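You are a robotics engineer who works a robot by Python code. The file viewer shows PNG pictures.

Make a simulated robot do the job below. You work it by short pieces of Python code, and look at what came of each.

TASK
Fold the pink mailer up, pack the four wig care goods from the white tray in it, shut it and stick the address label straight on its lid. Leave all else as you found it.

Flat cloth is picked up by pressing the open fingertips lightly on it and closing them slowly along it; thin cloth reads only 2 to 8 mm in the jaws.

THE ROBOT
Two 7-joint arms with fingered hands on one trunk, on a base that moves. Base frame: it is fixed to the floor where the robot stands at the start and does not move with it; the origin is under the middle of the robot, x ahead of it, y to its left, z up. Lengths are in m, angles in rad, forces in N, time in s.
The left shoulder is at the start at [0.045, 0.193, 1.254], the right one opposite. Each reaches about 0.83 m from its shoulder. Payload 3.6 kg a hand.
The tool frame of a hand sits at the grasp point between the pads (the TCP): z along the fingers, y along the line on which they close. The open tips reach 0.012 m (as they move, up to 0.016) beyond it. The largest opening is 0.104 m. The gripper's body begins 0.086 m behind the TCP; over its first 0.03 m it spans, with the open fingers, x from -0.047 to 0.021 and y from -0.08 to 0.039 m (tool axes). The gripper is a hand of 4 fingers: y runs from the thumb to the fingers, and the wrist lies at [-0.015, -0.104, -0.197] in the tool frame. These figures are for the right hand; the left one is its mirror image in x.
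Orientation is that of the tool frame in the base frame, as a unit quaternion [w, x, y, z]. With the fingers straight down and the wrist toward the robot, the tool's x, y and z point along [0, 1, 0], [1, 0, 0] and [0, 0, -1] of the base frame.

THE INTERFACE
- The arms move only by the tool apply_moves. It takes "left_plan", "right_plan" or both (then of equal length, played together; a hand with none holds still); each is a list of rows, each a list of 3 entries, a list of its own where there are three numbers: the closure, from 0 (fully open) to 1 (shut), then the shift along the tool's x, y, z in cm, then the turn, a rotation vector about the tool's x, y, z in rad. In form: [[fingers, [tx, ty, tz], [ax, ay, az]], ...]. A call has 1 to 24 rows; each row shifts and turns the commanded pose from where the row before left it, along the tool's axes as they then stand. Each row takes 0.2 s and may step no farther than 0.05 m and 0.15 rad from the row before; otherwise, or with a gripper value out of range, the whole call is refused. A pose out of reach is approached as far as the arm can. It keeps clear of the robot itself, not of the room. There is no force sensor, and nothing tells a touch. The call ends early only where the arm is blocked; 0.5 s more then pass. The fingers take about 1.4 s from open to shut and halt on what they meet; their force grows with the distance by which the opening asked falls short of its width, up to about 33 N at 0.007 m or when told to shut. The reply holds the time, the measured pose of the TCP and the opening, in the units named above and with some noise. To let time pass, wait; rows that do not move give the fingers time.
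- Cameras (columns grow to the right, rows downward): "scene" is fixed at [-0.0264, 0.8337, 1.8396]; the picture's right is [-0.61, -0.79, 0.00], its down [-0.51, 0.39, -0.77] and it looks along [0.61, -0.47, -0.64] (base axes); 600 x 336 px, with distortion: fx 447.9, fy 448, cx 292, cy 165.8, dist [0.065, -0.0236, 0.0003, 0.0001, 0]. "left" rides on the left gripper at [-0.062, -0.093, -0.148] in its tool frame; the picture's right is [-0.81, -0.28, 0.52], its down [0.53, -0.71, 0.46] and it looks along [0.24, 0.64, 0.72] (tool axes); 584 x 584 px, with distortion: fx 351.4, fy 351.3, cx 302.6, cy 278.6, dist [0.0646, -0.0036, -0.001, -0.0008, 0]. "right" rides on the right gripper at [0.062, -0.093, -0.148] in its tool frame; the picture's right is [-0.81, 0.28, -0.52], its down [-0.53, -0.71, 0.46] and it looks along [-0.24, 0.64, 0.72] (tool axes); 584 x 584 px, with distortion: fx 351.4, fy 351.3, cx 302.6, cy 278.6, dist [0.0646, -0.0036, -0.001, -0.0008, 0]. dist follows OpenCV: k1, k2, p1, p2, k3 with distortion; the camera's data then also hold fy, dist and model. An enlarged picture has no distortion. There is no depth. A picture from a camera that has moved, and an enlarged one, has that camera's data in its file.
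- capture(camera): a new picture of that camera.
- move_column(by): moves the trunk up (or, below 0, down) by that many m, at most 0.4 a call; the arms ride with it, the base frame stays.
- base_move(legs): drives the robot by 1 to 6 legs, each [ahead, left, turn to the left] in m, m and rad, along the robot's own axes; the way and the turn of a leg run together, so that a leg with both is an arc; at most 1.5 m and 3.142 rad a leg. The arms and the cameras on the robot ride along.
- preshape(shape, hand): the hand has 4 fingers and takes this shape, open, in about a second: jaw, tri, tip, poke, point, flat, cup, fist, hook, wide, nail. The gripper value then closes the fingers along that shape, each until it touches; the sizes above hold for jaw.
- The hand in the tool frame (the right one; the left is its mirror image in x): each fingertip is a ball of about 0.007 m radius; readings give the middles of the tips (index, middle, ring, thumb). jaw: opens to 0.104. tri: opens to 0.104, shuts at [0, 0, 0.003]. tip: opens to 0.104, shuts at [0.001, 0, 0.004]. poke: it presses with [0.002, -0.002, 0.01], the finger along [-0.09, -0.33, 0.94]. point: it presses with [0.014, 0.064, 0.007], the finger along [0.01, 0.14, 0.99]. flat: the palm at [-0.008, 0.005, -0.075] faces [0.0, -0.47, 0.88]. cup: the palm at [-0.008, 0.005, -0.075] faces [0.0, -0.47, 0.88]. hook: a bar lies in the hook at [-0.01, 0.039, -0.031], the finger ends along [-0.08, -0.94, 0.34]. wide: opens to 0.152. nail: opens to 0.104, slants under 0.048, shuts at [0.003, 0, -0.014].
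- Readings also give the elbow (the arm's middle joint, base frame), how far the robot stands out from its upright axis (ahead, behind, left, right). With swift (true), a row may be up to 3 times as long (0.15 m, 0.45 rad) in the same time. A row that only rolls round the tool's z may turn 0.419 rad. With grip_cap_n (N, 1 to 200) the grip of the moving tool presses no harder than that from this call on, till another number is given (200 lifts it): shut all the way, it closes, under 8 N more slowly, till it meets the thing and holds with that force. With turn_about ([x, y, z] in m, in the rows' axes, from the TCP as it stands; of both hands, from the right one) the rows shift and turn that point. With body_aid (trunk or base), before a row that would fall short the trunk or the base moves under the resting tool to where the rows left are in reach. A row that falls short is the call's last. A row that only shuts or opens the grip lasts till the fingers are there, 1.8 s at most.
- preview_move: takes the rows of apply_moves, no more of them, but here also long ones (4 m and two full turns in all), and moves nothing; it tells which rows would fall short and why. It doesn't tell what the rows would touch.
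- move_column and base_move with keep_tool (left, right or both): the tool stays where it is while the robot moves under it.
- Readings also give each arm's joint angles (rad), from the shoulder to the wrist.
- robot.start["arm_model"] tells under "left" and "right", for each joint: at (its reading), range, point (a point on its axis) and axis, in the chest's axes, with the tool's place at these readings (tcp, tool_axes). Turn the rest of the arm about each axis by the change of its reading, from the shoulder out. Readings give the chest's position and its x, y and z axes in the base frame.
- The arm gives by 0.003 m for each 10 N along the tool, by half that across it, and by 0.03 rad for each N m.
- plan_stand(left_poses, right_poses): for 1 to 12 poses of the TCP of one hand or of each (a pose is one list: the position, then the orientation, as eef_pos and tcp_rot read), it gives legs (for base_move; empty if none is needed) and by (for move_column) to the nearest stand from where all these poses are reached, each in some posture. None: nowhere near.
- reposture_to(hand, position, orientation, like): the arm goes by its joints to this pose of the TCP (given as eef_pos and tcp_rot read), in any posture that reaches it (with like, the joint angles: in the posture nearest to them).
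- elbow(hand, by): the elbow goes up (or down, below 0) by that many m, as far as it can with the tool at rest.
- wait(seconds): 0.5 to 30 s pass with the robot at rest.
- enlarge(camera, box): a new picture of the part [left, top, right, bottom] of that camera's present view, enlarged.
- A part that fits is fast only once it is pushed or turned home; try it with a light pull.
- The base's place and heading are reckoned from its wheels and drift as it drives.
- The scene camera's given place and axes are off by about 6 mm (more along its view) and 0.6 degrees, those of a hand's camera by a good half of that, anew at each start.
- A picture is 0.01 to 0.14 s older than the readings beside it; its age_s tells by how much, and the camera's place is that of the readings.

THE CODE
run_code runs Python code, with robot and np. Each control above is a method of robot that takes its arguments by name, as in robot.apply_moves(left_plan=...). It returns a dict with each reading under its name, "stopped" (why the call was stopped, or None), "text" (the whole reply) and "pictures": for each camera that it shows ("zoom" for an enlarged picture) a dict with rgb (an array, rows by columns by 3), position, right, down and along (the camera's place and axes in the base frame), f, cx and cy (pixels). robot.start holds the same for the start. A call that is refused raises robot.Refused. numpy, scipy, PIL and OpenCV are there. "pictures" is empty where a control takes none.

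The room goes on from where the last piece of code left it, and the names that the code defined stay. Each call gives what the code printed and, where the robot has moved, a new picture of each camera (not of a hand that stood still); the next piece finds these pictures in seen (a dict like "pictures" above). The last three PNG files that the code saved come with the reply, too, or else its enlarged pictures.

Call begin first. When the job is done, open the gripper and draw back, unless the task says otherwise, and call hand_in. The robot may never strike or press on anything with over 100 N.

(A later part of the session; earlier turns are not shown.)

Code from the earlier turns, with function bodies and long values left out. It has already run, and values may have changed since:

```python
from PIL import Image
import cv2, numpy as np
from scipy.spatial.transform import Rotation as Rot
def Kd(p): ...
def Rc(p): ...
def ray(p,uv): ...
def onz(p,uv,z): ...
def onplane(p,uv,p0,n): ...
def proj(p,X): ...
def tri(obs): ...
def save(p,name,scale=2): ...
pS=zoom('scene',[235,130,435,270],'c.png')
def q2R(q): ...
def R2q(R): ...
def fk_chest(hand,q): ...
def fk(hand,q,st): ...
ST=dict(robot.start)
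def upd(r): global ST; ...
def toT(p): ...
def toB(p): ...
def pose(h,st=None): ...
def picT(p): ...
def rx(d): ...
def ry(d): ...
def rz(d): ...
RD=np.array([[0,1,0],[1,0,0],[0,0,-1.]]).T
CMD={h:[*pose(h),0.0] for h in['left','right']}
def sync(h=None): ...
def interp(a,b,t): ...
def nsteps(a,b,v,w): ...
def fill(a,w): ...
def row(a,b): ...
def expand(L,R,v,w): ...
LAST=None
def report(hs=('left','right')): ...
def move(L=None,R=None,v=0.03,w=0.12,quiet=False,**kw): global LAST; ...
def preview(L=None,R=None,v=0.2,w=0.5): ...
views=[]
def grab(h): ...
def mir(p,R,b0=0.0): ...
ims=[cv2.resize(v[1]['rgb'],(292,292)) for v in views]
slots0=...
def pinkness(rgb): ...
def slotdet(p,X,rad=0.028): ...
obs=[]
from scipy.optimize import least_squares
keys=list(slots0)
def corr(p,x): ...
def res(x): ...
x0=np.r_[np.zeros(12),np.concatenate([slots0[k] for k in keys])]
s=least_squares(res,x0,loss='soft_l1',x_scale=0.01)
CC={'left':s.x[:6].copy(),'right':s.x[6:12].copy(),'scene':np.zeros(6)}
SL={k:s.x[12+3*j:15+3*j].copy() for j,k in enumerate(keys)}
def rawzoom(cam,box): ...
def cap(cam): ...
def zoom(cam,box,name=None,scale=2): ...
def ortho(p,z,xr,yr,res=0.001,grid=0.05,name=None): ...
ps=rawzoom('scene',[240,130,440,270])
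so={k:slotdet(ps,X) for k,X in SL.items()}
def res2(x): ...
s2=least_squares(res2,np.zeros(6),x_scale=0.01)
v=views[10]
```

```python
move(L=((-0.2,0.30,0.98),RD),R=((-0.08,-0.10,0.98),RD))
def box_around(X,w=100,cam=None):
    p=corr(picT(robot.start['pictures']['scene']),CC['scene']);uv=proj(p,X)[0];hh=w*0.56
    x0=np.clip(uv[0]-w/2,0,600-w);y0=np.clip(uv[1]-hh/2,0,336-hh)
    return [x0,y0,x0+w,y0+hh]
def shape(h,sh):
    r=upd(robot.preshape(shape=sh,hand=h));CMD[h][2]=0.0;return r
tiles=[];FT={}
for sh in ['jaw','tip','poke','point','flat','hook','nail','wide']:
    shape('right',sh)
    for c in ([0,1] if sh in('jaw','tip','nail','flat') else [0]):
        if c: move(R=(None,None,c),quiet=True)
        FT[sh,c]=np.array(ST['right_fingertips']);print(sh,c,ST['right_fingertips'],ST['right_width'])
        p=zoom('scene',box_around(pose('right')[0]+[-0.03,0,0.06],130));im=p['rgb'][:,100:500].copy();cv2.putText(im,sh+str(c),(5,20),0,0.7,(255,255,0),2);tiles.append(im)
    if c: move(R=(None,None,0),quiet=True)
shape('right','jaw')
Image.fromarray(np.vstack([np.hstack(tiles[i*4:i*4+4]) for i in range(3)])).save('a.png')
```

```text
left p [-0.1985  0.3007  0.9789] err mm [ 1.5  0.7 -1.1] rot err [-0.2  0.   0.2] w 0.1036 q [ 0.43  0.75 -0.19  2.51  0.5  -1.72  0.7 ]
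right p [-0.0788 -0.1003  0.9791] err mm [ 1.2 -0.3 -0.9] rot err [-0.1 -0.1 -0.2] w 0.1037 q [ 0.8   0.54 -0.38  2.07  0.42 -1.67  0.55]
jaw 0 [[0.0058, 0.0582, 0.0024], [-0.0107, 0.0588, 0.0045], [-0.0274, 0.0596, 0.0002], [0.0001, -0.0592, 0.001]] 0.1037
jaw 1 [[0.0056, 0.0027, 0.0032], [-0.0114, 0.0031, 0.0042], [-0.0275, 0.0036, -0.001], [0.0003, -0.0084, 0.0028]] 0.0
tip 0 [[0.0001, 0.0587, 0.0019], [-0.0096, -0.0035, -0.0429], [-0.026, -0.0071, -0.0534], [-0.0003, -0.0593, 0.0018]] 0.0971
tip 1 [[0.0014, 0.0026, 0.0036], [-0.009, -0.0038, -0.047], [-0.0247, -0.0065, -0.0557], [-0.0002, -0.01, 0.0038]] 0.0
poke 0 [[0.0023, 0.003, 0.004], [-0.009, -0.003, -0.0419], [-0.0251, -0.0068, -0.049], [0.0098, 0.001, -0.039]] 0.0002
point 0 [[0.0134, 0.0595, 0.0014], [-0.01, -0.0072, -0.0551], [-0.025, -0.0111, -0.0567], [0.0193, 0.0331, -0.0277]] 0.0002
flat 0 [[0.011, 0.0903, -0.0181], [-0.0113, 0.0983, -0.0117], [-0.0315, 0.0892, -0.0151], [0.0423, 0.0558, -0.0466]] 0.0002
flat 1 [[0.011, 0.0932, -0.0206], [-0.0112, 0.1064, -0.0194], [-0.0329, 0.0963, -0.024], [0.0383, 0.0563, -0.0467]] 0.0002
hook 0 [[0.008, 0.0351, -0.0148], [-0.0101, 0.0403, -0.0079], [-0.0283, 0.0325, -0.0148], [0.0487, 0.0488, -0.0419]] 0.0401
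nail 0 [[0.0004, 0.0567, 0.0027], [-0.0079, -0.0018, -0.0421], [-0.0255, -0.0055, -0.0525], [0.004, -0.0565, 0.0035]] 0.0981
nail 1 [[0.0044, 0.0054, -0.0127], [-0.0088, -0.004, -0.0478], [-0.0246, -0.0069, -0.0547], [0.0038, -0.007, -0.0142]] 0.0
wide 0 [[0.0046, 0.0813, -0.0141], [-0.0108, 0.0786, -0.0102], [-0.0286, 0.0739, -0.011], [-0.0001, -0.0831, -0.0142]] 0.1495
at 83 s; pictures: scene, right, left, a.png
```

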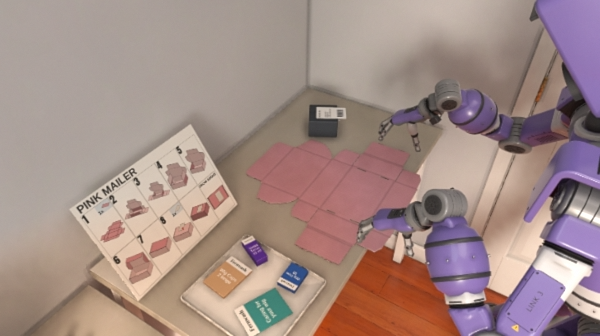

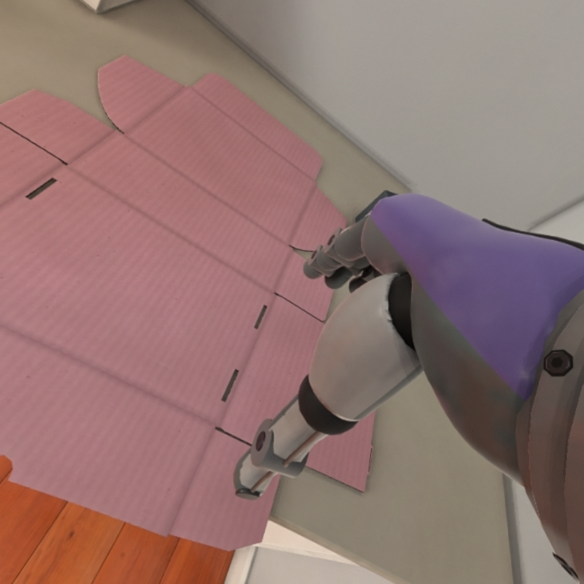

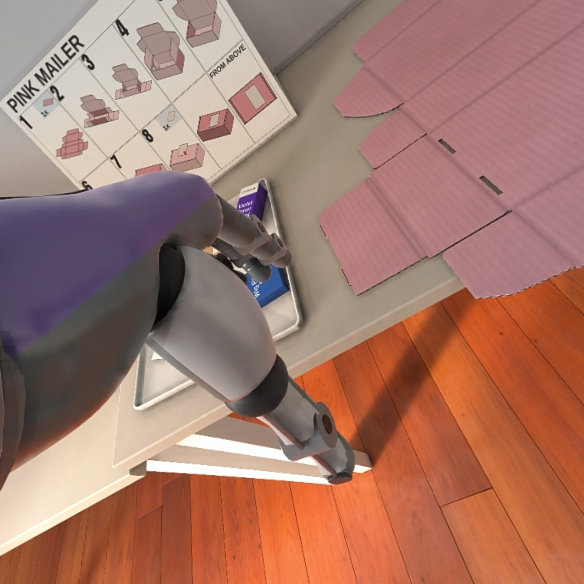

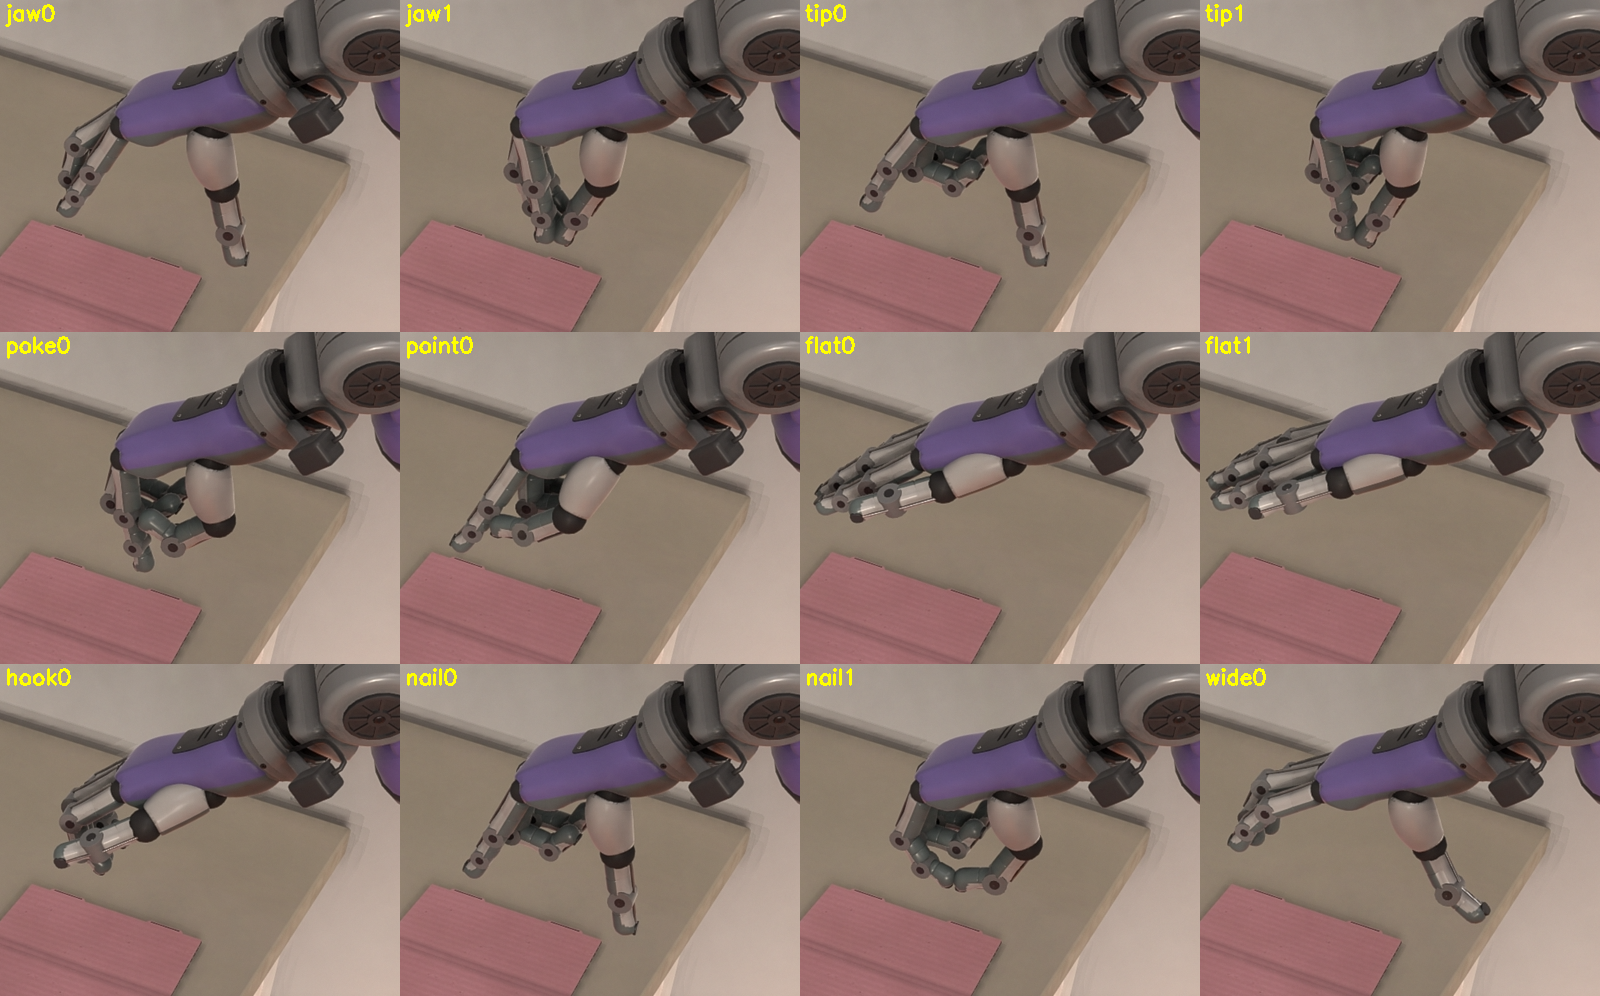

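```python
move(R=((-0.22,-0.16,0.98),RD),quiet=True)
shape('left','poke');shape('right','flat')
print(ST['left_fingertips'])
RH=rz(-45)@RD
move(L=[((-0.05,0.10,0.95),RH),((0.005,0.05,0.84),RH)])
def tipw(h,i=0):
    p,R=pose(h);return p+R@np.array(ST[h+'_fingertips'][i])
for z in [0.820,0.817,0.815,0.814,0.813,0.812,0.811]:
    move(L=((0.005,0.05,z),RH),v=0.01,quiet=True)
    print(z,pose('left')[0],ST['left_fingertips'][0],tipw('left'))
```

```text
[[-0.0015, 0.0015, 0.003], [0.0089, -0.0041, -0.0472], [0.025, -0.0073, -0.0545], [-0.0062, -0.0032, -0.0407]]
left p [0.0048 0.0494 0.8401] err mm [-0.2 -0.6  0.1] rot err [-0.   0.2 -0.2] w 0.0001 q [ 1.08  0.09 -0.75  1.11  0.66 -1.02 -0.21]
0.82 [0.0048 0.0496 0.8197] [-0.0015, 0.0015, 0.003] [0.0048 0.0475 0.8167]
0.817 [0.0047 0.0499 0.8167] [-0.0015, 0.0015, 0.003] [0.0047 0.0478 0.8137]
0.815 [0.0041 0.0501 0.8147] [-0.0015, 0.0015, 0.003] [0.0041 0.0479 0.8117]
0.814 [0.0042 0.0496 0.814 ] [-0.0018, -0.0007, 0.0027] [0.0025 0.0488 0.8113]
0.813 [0.0044 0.0495 0.814 ] [-0.0018, -0.0007, 0.0027] [0.0027 0.0487 0.8113]
0.812 [0.0055 0.0508 0.8148] [-0.0018, -0.0007, 0.0027] [0.0037 0.05   0.8121]
0.811 [0.0058 0.0507 0.8146] [-0.0018, -0.0007, 0.0027] [0.004  0.0499 0.8119]
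at 95 s; pictures: scene, right, left
```

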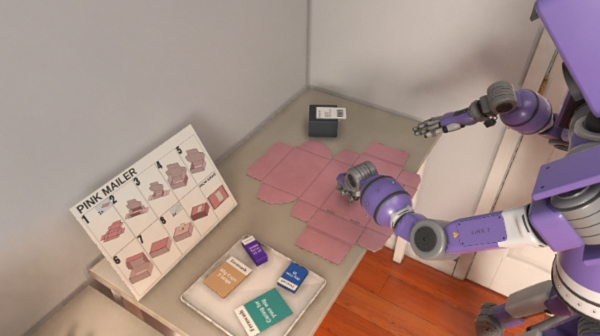

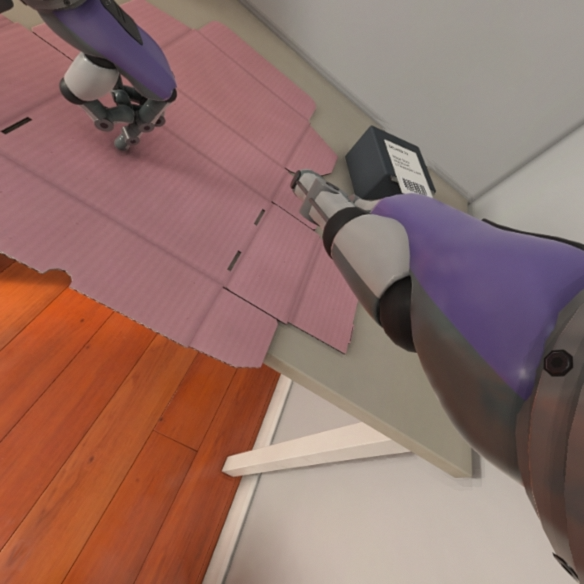

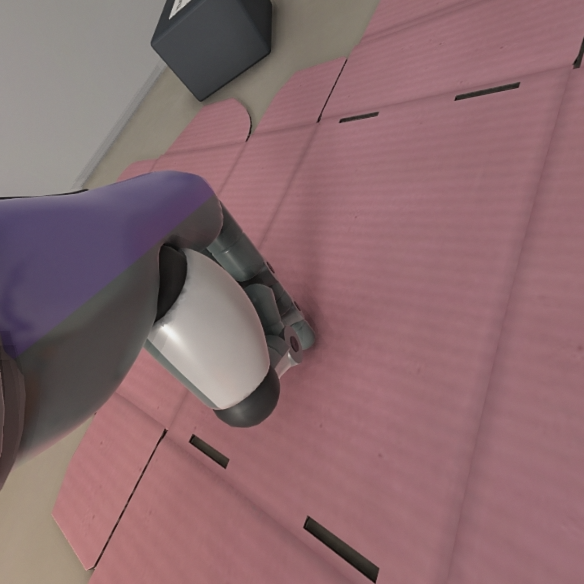

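```python
move(L=((0.005,0.05,0.8125),RH),v=0.01,quiet=True)
def at(X,R,t,c=None): return (np.array(X,float)-R@np.array(t,float),R,c)
print(ST['right_fingertips'])
tF=np.array(ST['right_fingertips'][1])
RF_=rz(10)@ry(-33)@RD
W=[at((-0.20,-0.06,0.92),RF_,tF),at((-0.19,-0.05,0.783),RF_,tF)]
print(preview(R=W))
move(R=W)
print(tipw('right',1),toT(ST['right_elbow']))
move(R=at((-0.143,-0.05,0.783),RF_,tF),v=0.015)
```

```text
[[0.0106, 0.0934, -0.0215], [-0.0098, 0.1062, -0.0189], [-0.0337, 0.0971, -0.0237], [0.041, 0.0572, -0.0464]]
right hand would fall short: row 1, 2, 3 (row 1: joint 4 at its end (1 is at the shoulder); short by 0.085 m and 0.279 rad; another posture of the arm reaches the last pose; with body_aid the robot looks for a place from which the rows are in reach)
right fingertips at the last pose, as now bent (base frame): [[0.527, -0.098, 0.777], [0.549, -0.11, 0.782], [0.552, -0.134, 0.782], [0.474, -0.095, 0.779]]
right p [-0.2076 -0.1568  0.9776] err mm [  61.7 -102.8  268.3] rot err [-2.8 32.7 -9.5] w 0.0 q [ 0.29  0.78 -0.    2.51  0.58 -1.62  0.6 ]
[-0.1014 -0.1663  0.9968] [-0.5145 -0.325   1.0329]
right p [-0.1696 -0.163   0.9524] err mm [  52.7 -108.9  243.1] rot err [-2.8 32.9 -9.5] w 0.0 q [ 0.36  0.75 -0.09  2.34  0.54 -1.53  0.54]
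at 97 s; pictures: scene, right
```

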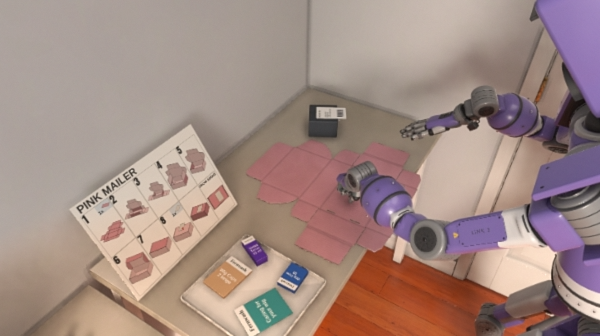

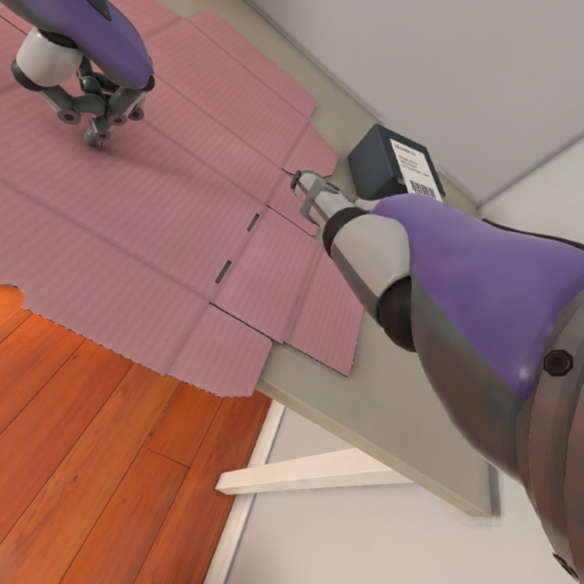

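```python
print(LAST['text'][-700:])
sync('right')
def chk(args):
    t=robot.preview_move(**args)['text'];return ('fall short' not in t),t
def move(L=None,R=None,v=0.03,w=0.12,quiet=False,tol=0.012,check=True,**kw):
    global LAST
    seq=expand(L,R,v,w);n=len(next(iter(seq.values())))-1
    for s in range(0,n,24):
        e=min(n,s+24)
        args={k+'_plan':[row(q[i],q[i+1]) for i in range(s,e)] for k,q in seq.items()}
        if check:
            ok,t=chk(args)
            if not ok:
                print('chunk',s,'of',n,t);raise RuntimeError('preview short')
        r=upd(robot.apply_moves(**args,**kw));LAST=r
        for k,q in seq.items(): CMD[k]=list(q[e])
        bad=any(np.linalg.norm(pose(k)[0]-CMD[k][0])>tol or Rot.from_matrix(pose(k)[1]@CMD[k][1].T).magnitude()>0.08 for k in seq)
        if r.get('stopped') or bad or 'short' in r['text']:
            print([l for l in r['text'].split('\n') if 'short' in l or 'stop' in l]);report(seq.keys())
            for k in seq: sync(k)
            raise RuntimeError('stopped')
    if not quiet: report(seq.keys())
    return r
W=[at((-0.10,-0.12,0.90),rz(5)@ry(-15)@RD,tF),at((-0.17,-0.08,0.85),RF_,tF),at((-0.19,-0.05,0.783),RF_,tF),at((-0.143,-0.05,0.783),RF_,tF)]
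print(preview(R=W))
```

```text
0.1535, 1.0372]
right_eef_pos: [0.6001, -0.2129, 0.9524]
right_tcp_rot: [-0.001, 0.565, 0.825, 0.001]
right_width: 0.0
right_shape: flat
right_fingertips: [[0.0106, 0.0934, -0.0215], [-0.0098, 0.1062, -0.0189], [-0.0337, 0.0971, -0.0237], [0.041, 0.0572, -0.0464]]
right_joint angles: [0.36, 0.754, -0.086, 2.339, 0.538, -1.527, 0.539]
right_elbow: [0.3487, -0.474, 1.0247]
right joints allow a turn about the tool's z of: [0.698, -4.014]
trunk travel left (down, up): [-0.479, 0.057]
robot x, y, heading: [0.1306, -0.121, 0.364]
stands out: [0.637, 0.26, 0.27, 0.481]
chest position: [0.1538, -0.1139, 1.2604]
chest axes: [[0.8844, 0.3343, -0.3259], [-0.3536, 0.9354, 0.0], [0.3048, 0.1152, 0.9454]]
every row is in reach
right fingertips at the last pose, as now bent (base frame): [[0.564, -0.088, 0.777], [0.585, -0.1, 0.782], [0.589, -0.125, 0.782], [0.511, -0.085, 0.779]]
at 97 s; pictures: scene
```

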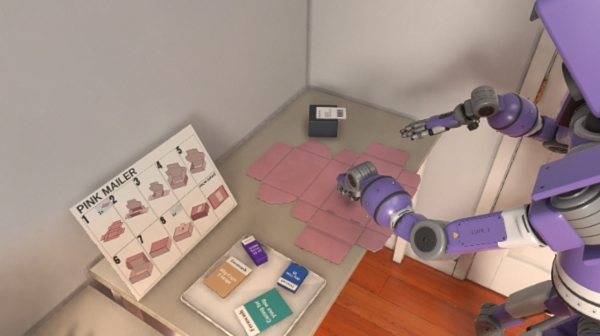

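```python
move(R=W[:3]);move(R=W[3],v=0.015)
ZC=0.8025
def fw(th,r=0.06,off=0.011,b=-0.05):
    t=np.radians(th);d=np.array([-np.cos(t),0,np.sin(t)]);n=np.array([-np.sin(t),0,-np.cos(t)])
    return np.array([-0.082,b,ZC])+r*d+off*n
move(R=[at((-0.143,-0.05,0.80),RF_,tF)]+[at(fw(t),RF_,tF) for t in (20,30,45)],v=0.008)
```

```text
right p [-0.268  -0.0563  0.7086] err mm [ 1.3 -2.3 -0.7] rot err [-0.  -0.4  0.2] w 0.0 q [-0.3   0.08 -0.08  1.68 -0.38  0.19  0.37]
right p [-0.2218 -0.0567  0.7084] err mm [ 0.4 -2.6 -0.9] rot err [ 0.1 -0.2  0.3] w 0.0 q [-0.17  0.12 -0.12  1.63 -0.37  0.11  0.4 ]
right p [-0.2133 -0.0561  0.7615] err mm [-1.8 -2.1 -2. ] rot err [0.2 0.  0.1] w 0.0 q [-0.21  0.2  -0.16  1.86 -0.33 -0.09  0.43]
at 104 s; pictures: scene, right, left
```

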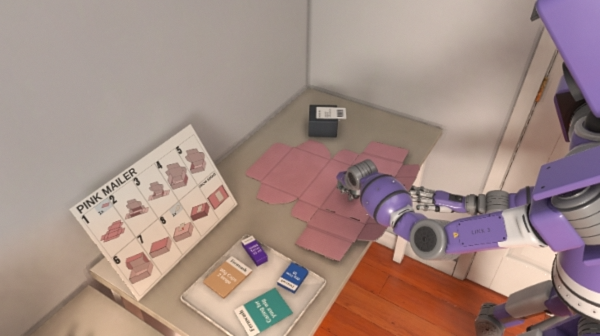

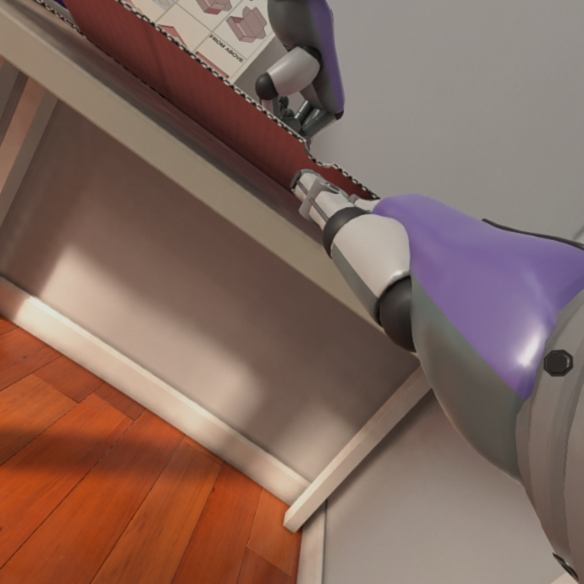

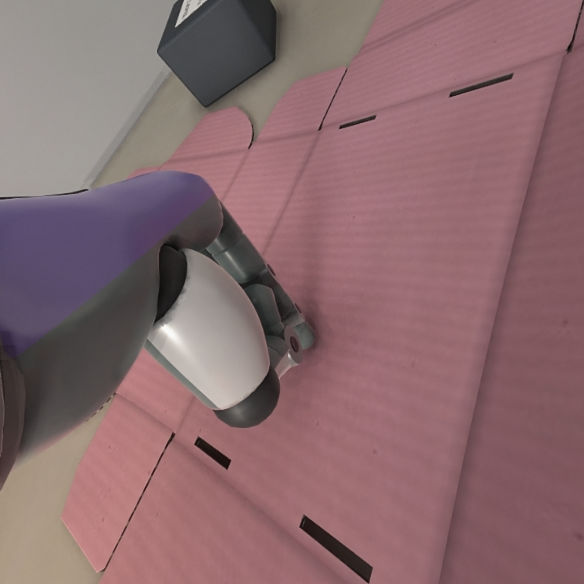

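```python
report()
def T4(R=np.eye(3),t=(0,0,0)):
    M=np.eye(4);M[:3,:3]=R;M[:3,3]=t;return M
def hinge(pt,ax,deg):
    R=Rot.from_rotvec(np.radians(deg)*np.array(ax,float)).as_matrix();pt=np.array(pt,float);return T4(R,pt-R@pt)
U,V,Hh=0.0785,0.125,0.080
ULID=U+Hh;UT=ULID+0.153
PAN={'base':(None,None,None,[(-U,-V),(U,-V),(U,V),(-U,V)]),
'F':('base',(-U,0,0),(0,1,0),[(-U,-.122),(-U,.122),(-U-Hh,.122),(-U-Hh,-.122)]),
'B':('base',(U,0,0),(0,-1,0),[(U,-.122),(U,.122),(ULID,.122),(ULID,-.122)]),
'lid':('B',(ULID,0,0),(0,-1,0),[(ULID,-.114),(ULID,.114),(UT,.114),(UT,-.114)]),
'tuck':('lid',(UT,0,0),(0,-1,0),[(UT,-.109),(UT,.109),(UT+.06,.109),(UT+.071,.104),(UT+.076,.093),(UT+.076,-.093),(UT+.071,-.104),(UT+.06,-.109)])}
for nm,sg in(('L',1),('R',-1)):
    f=lambda P:[(u,sg*v) for u,v in P]
    PAN['eF'+nm]=('F',(0,sg*.122,0),(sg,0,0),f([(-U-.003,.122),(-U-.003,.197),(-U-.062,.197),(-U-.074,.172),(-U-.078,.122)]))
    PAN['eB'+nm]=('B',(0,sg*.122,0),(sg,0,0),f([(U+.003,.122),(U+.003,.197),(U+.062,.197),(U+.074,.172),(U+.078,.122)]))
    PAN['o'+nm]=('base',(0,sg*V,0),(sg,0,0),f([(-.080,V),(.080,V),(.080,.206),(-.080,.206)]))
    PAN['s'+nm]=('o'+nm,(0,sg*.206,0),(sg,0,0),f([(-.076,.206),(.076,.206),(.076,.213),(-.076,.213)]))
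    PAN['i'+nm]=('s'+nm,(0,sg*.213,0),(sg,0,0),f([(-.076,.213),(.076,.213),(.073,.293),(-.073,.293)]))
    PAN['d'+nm]=('lid',(0,sg*.114,0),(sg,0,0),f([(ULID+.002,.114),(ULID+.006,.132),(ULID+.018,.150),(ULID+.04,.170),(ULID+.068,.185),(ULID+.121,.185),(UT-.007,.114)]))
BX={'a':-0.0037,'b':0.0,'z':0.803,'yaw':0.0,'pitch':0.0,'roll':0.0}
for k in PAN:
    if k!='base': BX[k]=0.0
def frames(S):
    Fm={'base':T4(rz(S['yaw'])@ry(S['pitch'])@rx(S['roll']),(S['a'],S['b'],S['z']))}
    for k,(par,pt,ax,_) in PAN.items():
        if par: Fm[k]=Fm[par]@hinge(pt,ax,S[k])
    return Fm
def P3(S,k,u,v,n=0.0): return (frames(S)[k]@np.array([u,v,n,1.]))[:3]
def polys(S):
    Fm=frames(S);return {k:(Fm[k]@np.array([[u,v,0,1] for u,v in PAN[k][3]]).T).T[:,:3] for k in PAN}
SLOTS=[[(su*.026,sv*.117),(su*.058,sv*.117),(su*.058,sv*.121),(su*.026,sv*.121)] for su in(1,-1) for sv in(1,-1)]
def overlay(p,S=None,scale=2,name=None,only=None,tips=True):
    S=S or BX;im=cv2.resize(p['rgb'],None,fx=scale,fy=scale,interpolation=cv2.INTER_CUBIC)
    PP=polys(S)
    for i,sl in enumerate(SLOTS): PP['slot%d'%i]=np.array([P3(S,'base',u,v) for u,v in sl])
    for k,P in PP.items():
        if only and k not in only: continue
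        for i in range(len(P)):
            seg=np.linspace(P[i],P[(i+1)%len(P)],10);Xc=(seg-p['position'])@Rc(p)
            ok=(Xc[:,2]>0.02)&(np.hypot(Xc[:,0],Xc[:,1])<1.5*Xc[:,2])
            if ok.sum()<2: continue
            uv=(proj(p,seg[ok])+0.5)*scale-0.5
            cv2.polylines(im,[np.round(uv*16).astype(np.int32)],False,(0,255,255),1,cv2.LINE_AA,4)
    if name: Image.fromarray(im).save(name)
    return im
BX['F']=45
overlay(cap('left'),name='a.png');overlay(cap('right'),name='b.png');overlay(zoom('scene',[240,125,440,265]),name='c.png')
```

```text
left p [0.0078 0.0487 0.8201] err mm [ 2.8 -1.3  7.6] rot err [-0.5 -0.2 -0.1] w 0.0001 q [ 1.07  0.07 -0.75  1.03  0.67 -0.95 -0.25]
right p [-0.2133 -0.0561  0.7615] err mm [-1.8 -2.1 -2. ] rot err [0.2 0.  0.1] w 0.0 q [-0.21  0.2  -0.16  1.86 -0.33 -0.09  0.43]
at 104 s; pictures: a.png, b.png, c.png
```

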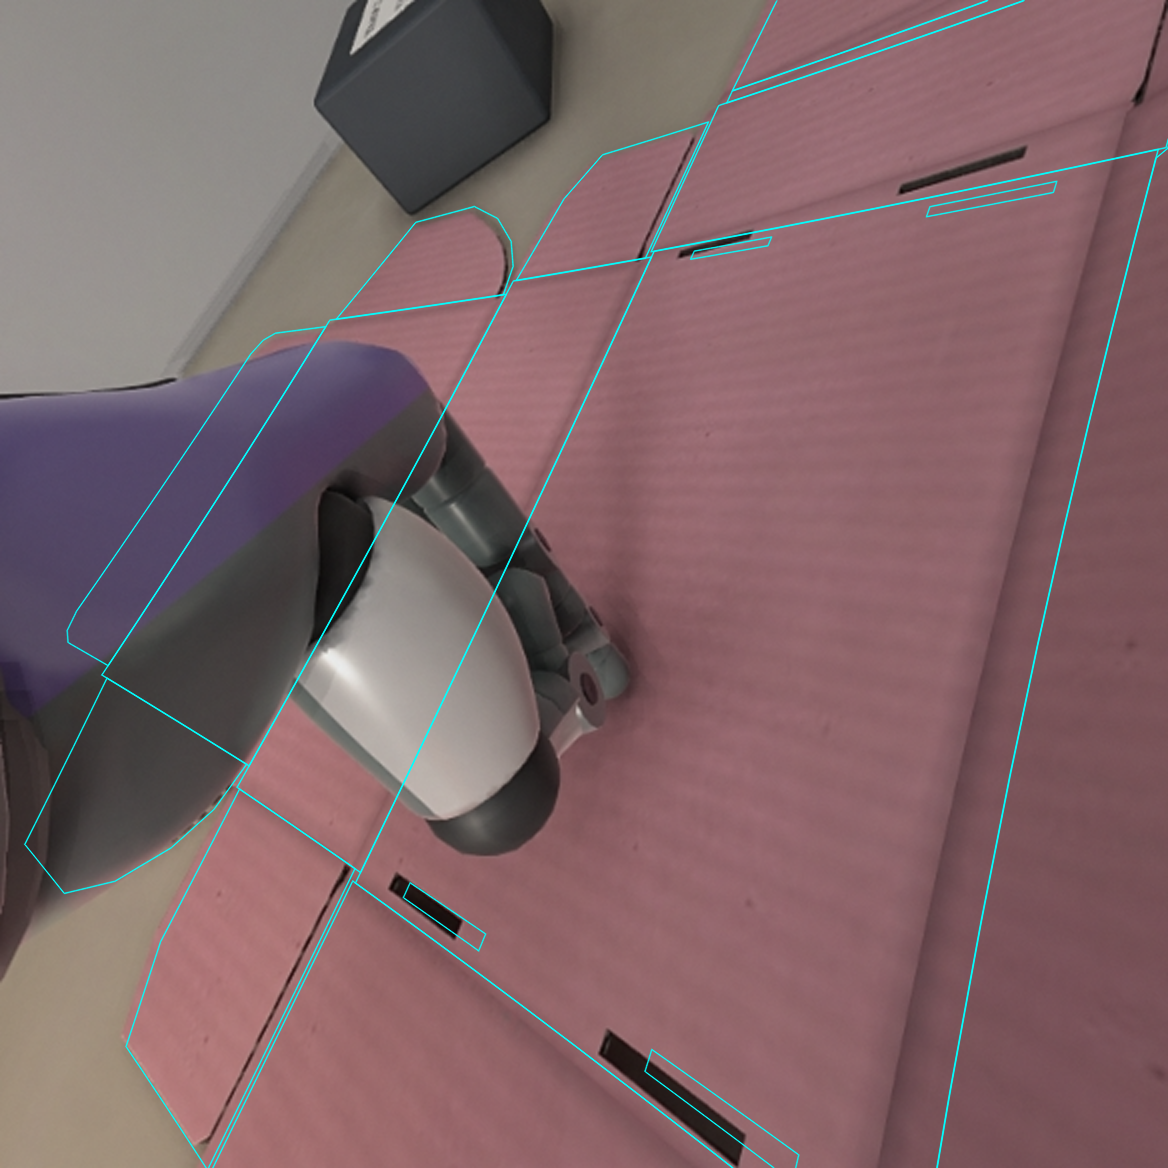

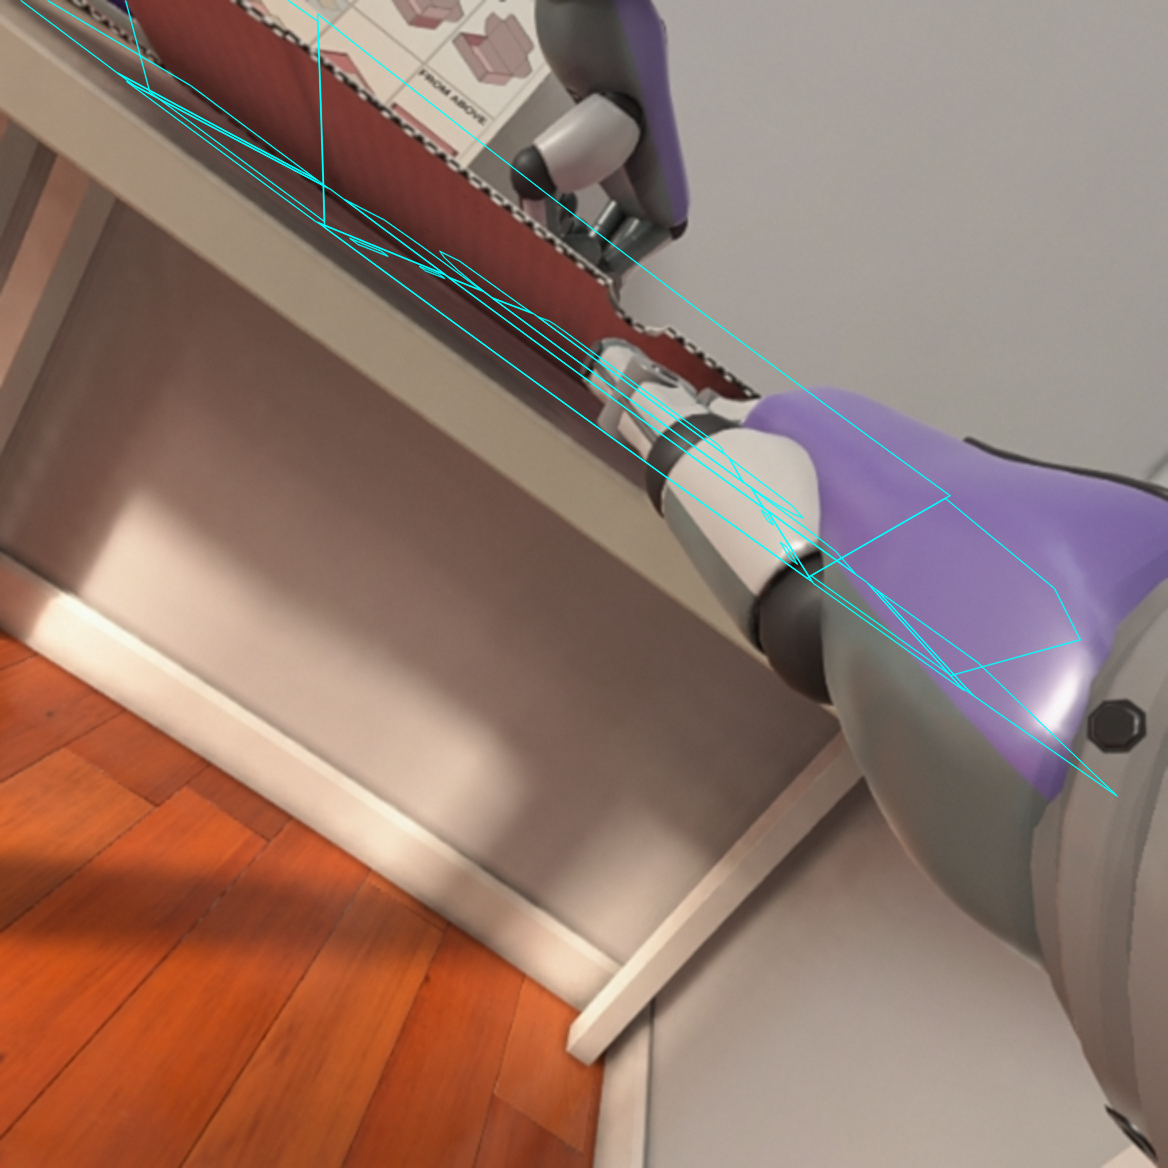

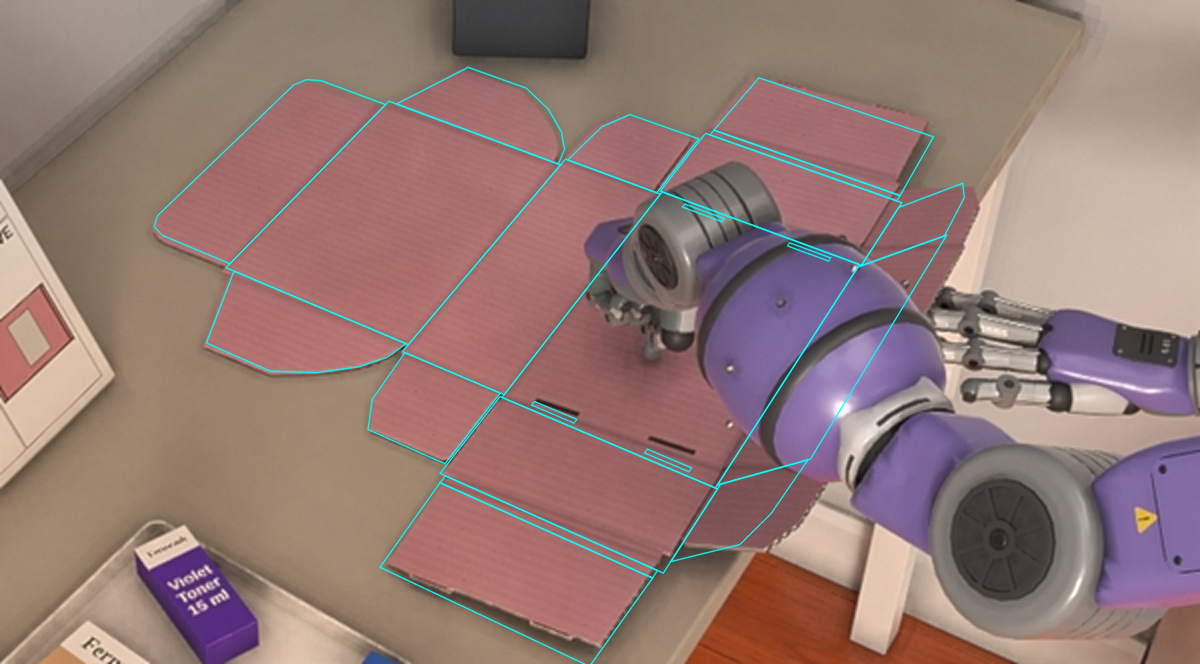

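```python
move(L=((0.005,0.05,0.811),RH),v=0.01,quiet=True)
move(R=[at(fw(t,r=0.066),RF_,tF) for t in (55,65,75,90)],v=0.008);report(['left'])
BX['F']=90
overlay(cap('left'),name='a.png',scale=1.5);overlay(cap('right'),name='b.png',scale=1.5);overlay(zoom('scene',[240,125,440,265]),name='c.png')
```

```text
right p [-0.1738 -0.0544  0.7953] err mm [-1.5 -0.4  0.5] rot err [ 0.2 -0.2  0.3] w 0.0 q [-0.1   0.26 -0.21  1.93 -0.27 -0.24  0.44]
left p [0.0067 0.049  0.8167] err mm [ 1.7 -1.   5.7] rot err [-0.4 -0.2 -0.1] w 0.0001 q [ 1.07  0.07 -0.75  1.02  0.67 -0.94 -0.26]
at 107 s; pictures: scene, right, left, a.png, b.png, c.png
```

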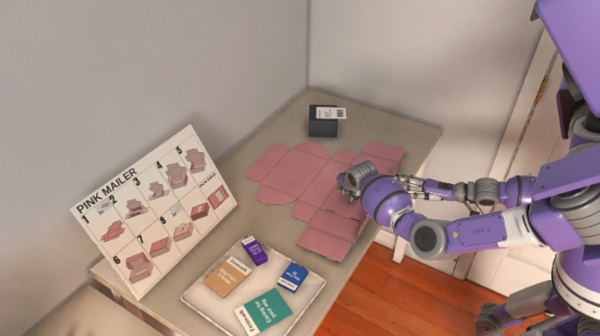

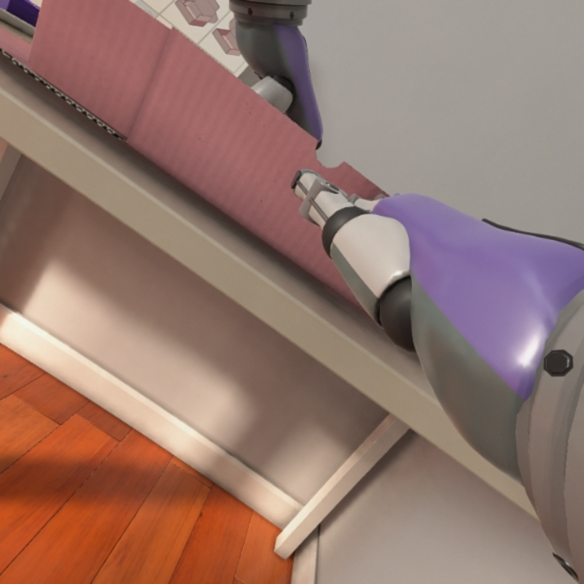

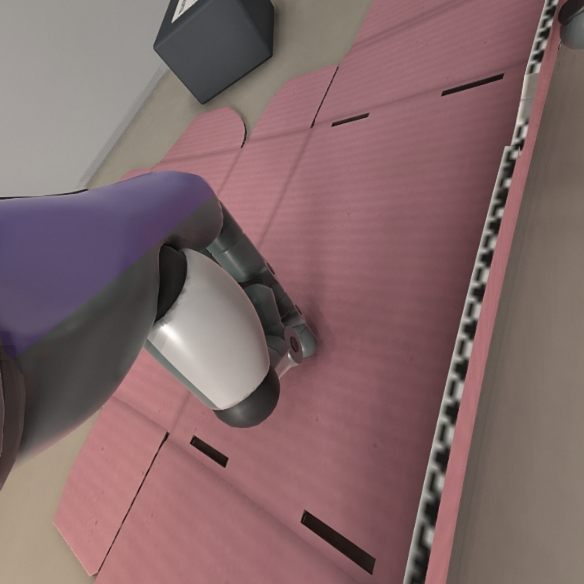

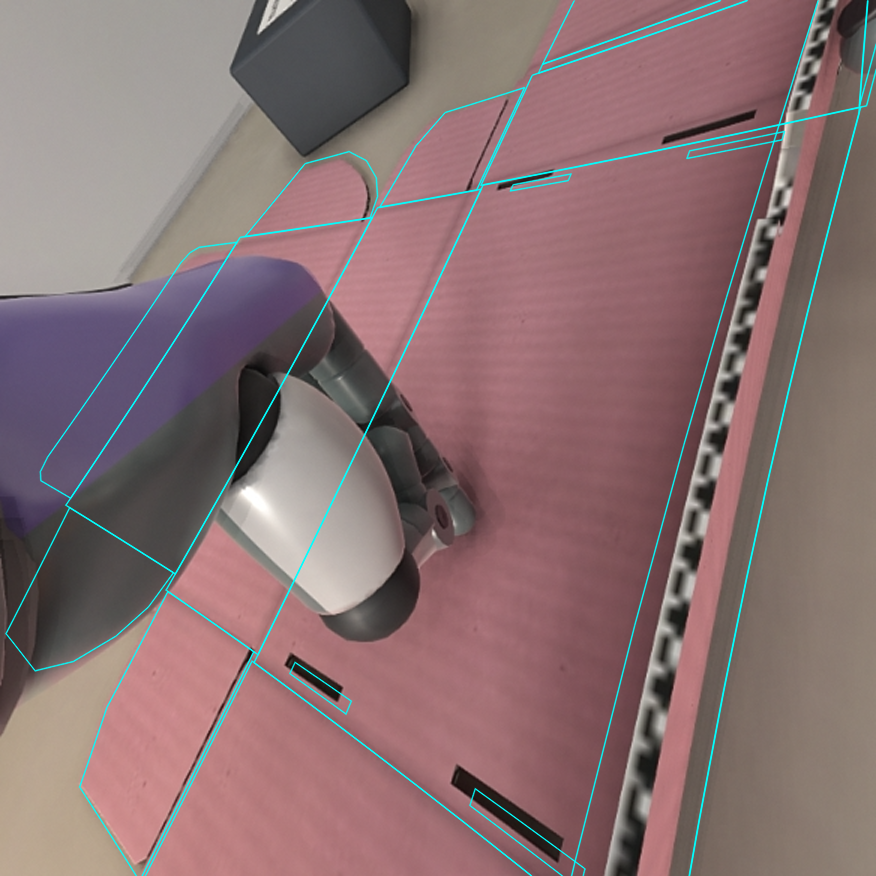

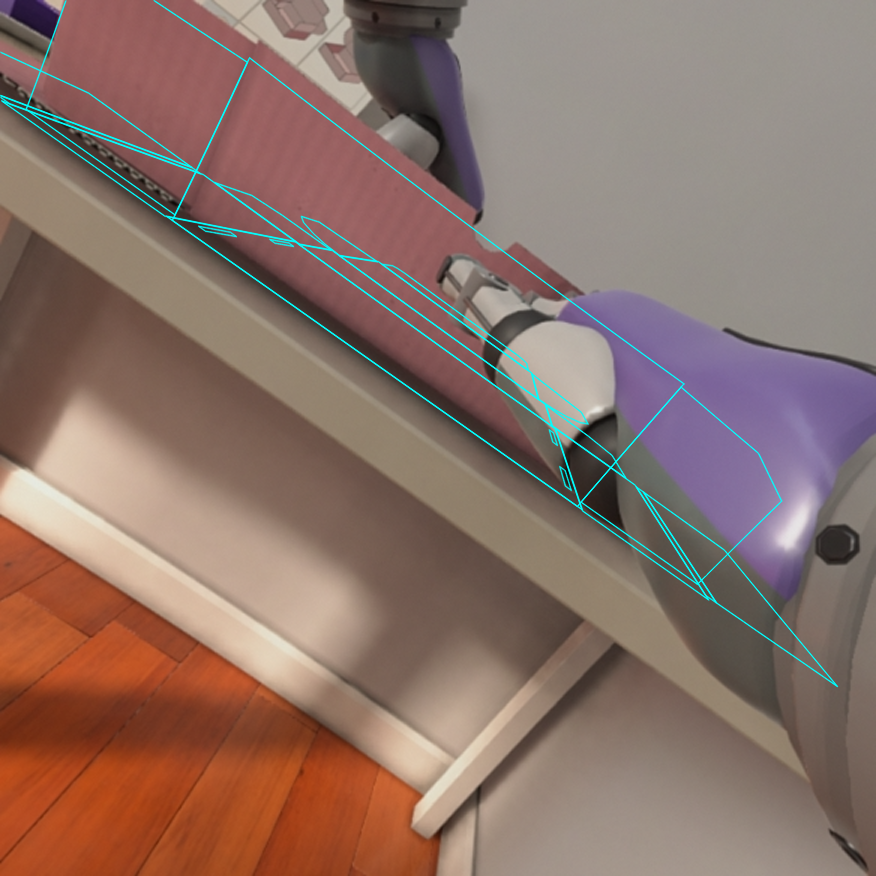

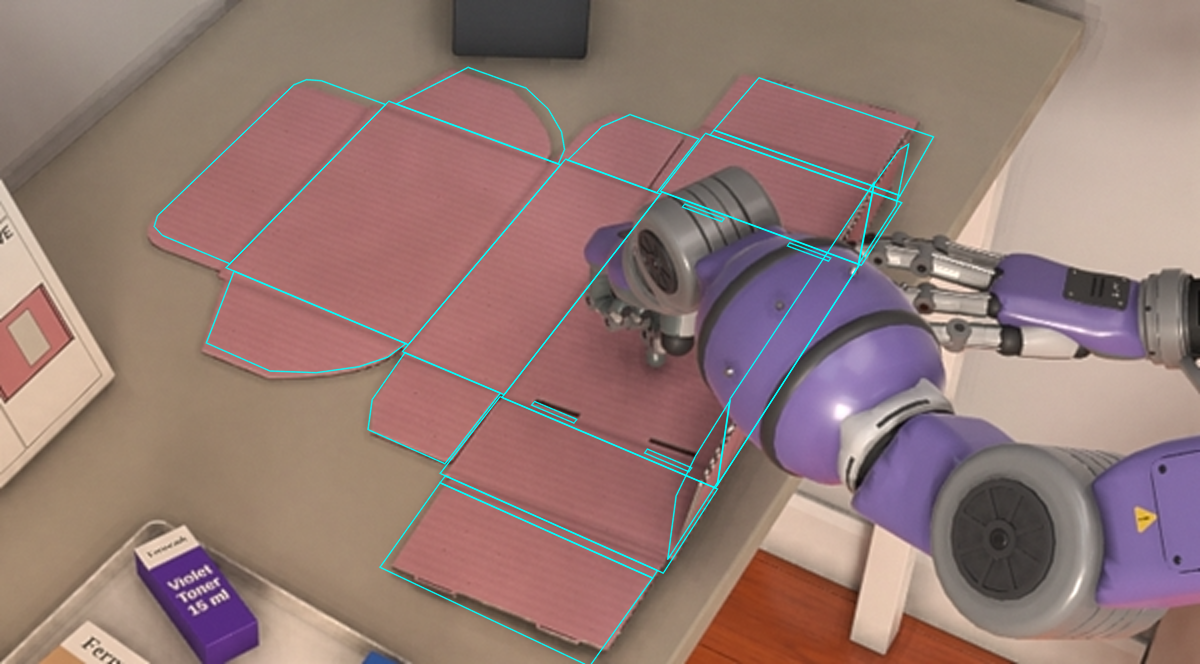

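```python
move(R=at((-0.16,-0.05,0.875),RF_,tF),v=0.01)
move(R=at((-0.19,-0.08,0.89),RF_,tF),v=0.02)
report(['left'])
pl=cap('left');pr=cap('right');ps=zoom('scene',[240,125,440,265])
save(pl,'a.png');save(pr,'b.png');save(ps,'c.png')
```

```text
right p [-0.2396 -0.0563  0.8023] err mm [-0.3 -2.3  1. ] rot err [-0.  -0.2  0.1] w 0.0 q [-0.33  0.22 -0.16  2.06 -0.32 -0.15  0.42]
right p [-0.2695 -0.0846  0.8157] err mm [-0.3 -0.6 -0.6] rot err [-0.  -0.1  0.2] w 0.0 q [-0.46  0.29 -0.08  2.14 -0.28 -0.1   0.44]
left p [0.0056 0.0509 0.8131] err mm [0.6 0.9 2.1] rot err [-0.2  0.2 -0.2] w 0.0001 q [ 1.06  0.07 -0.75  1.02  0.67 -0.94 -0.26]
at 110 s; pictures: scene, right, a.png, b.png, c.png
```

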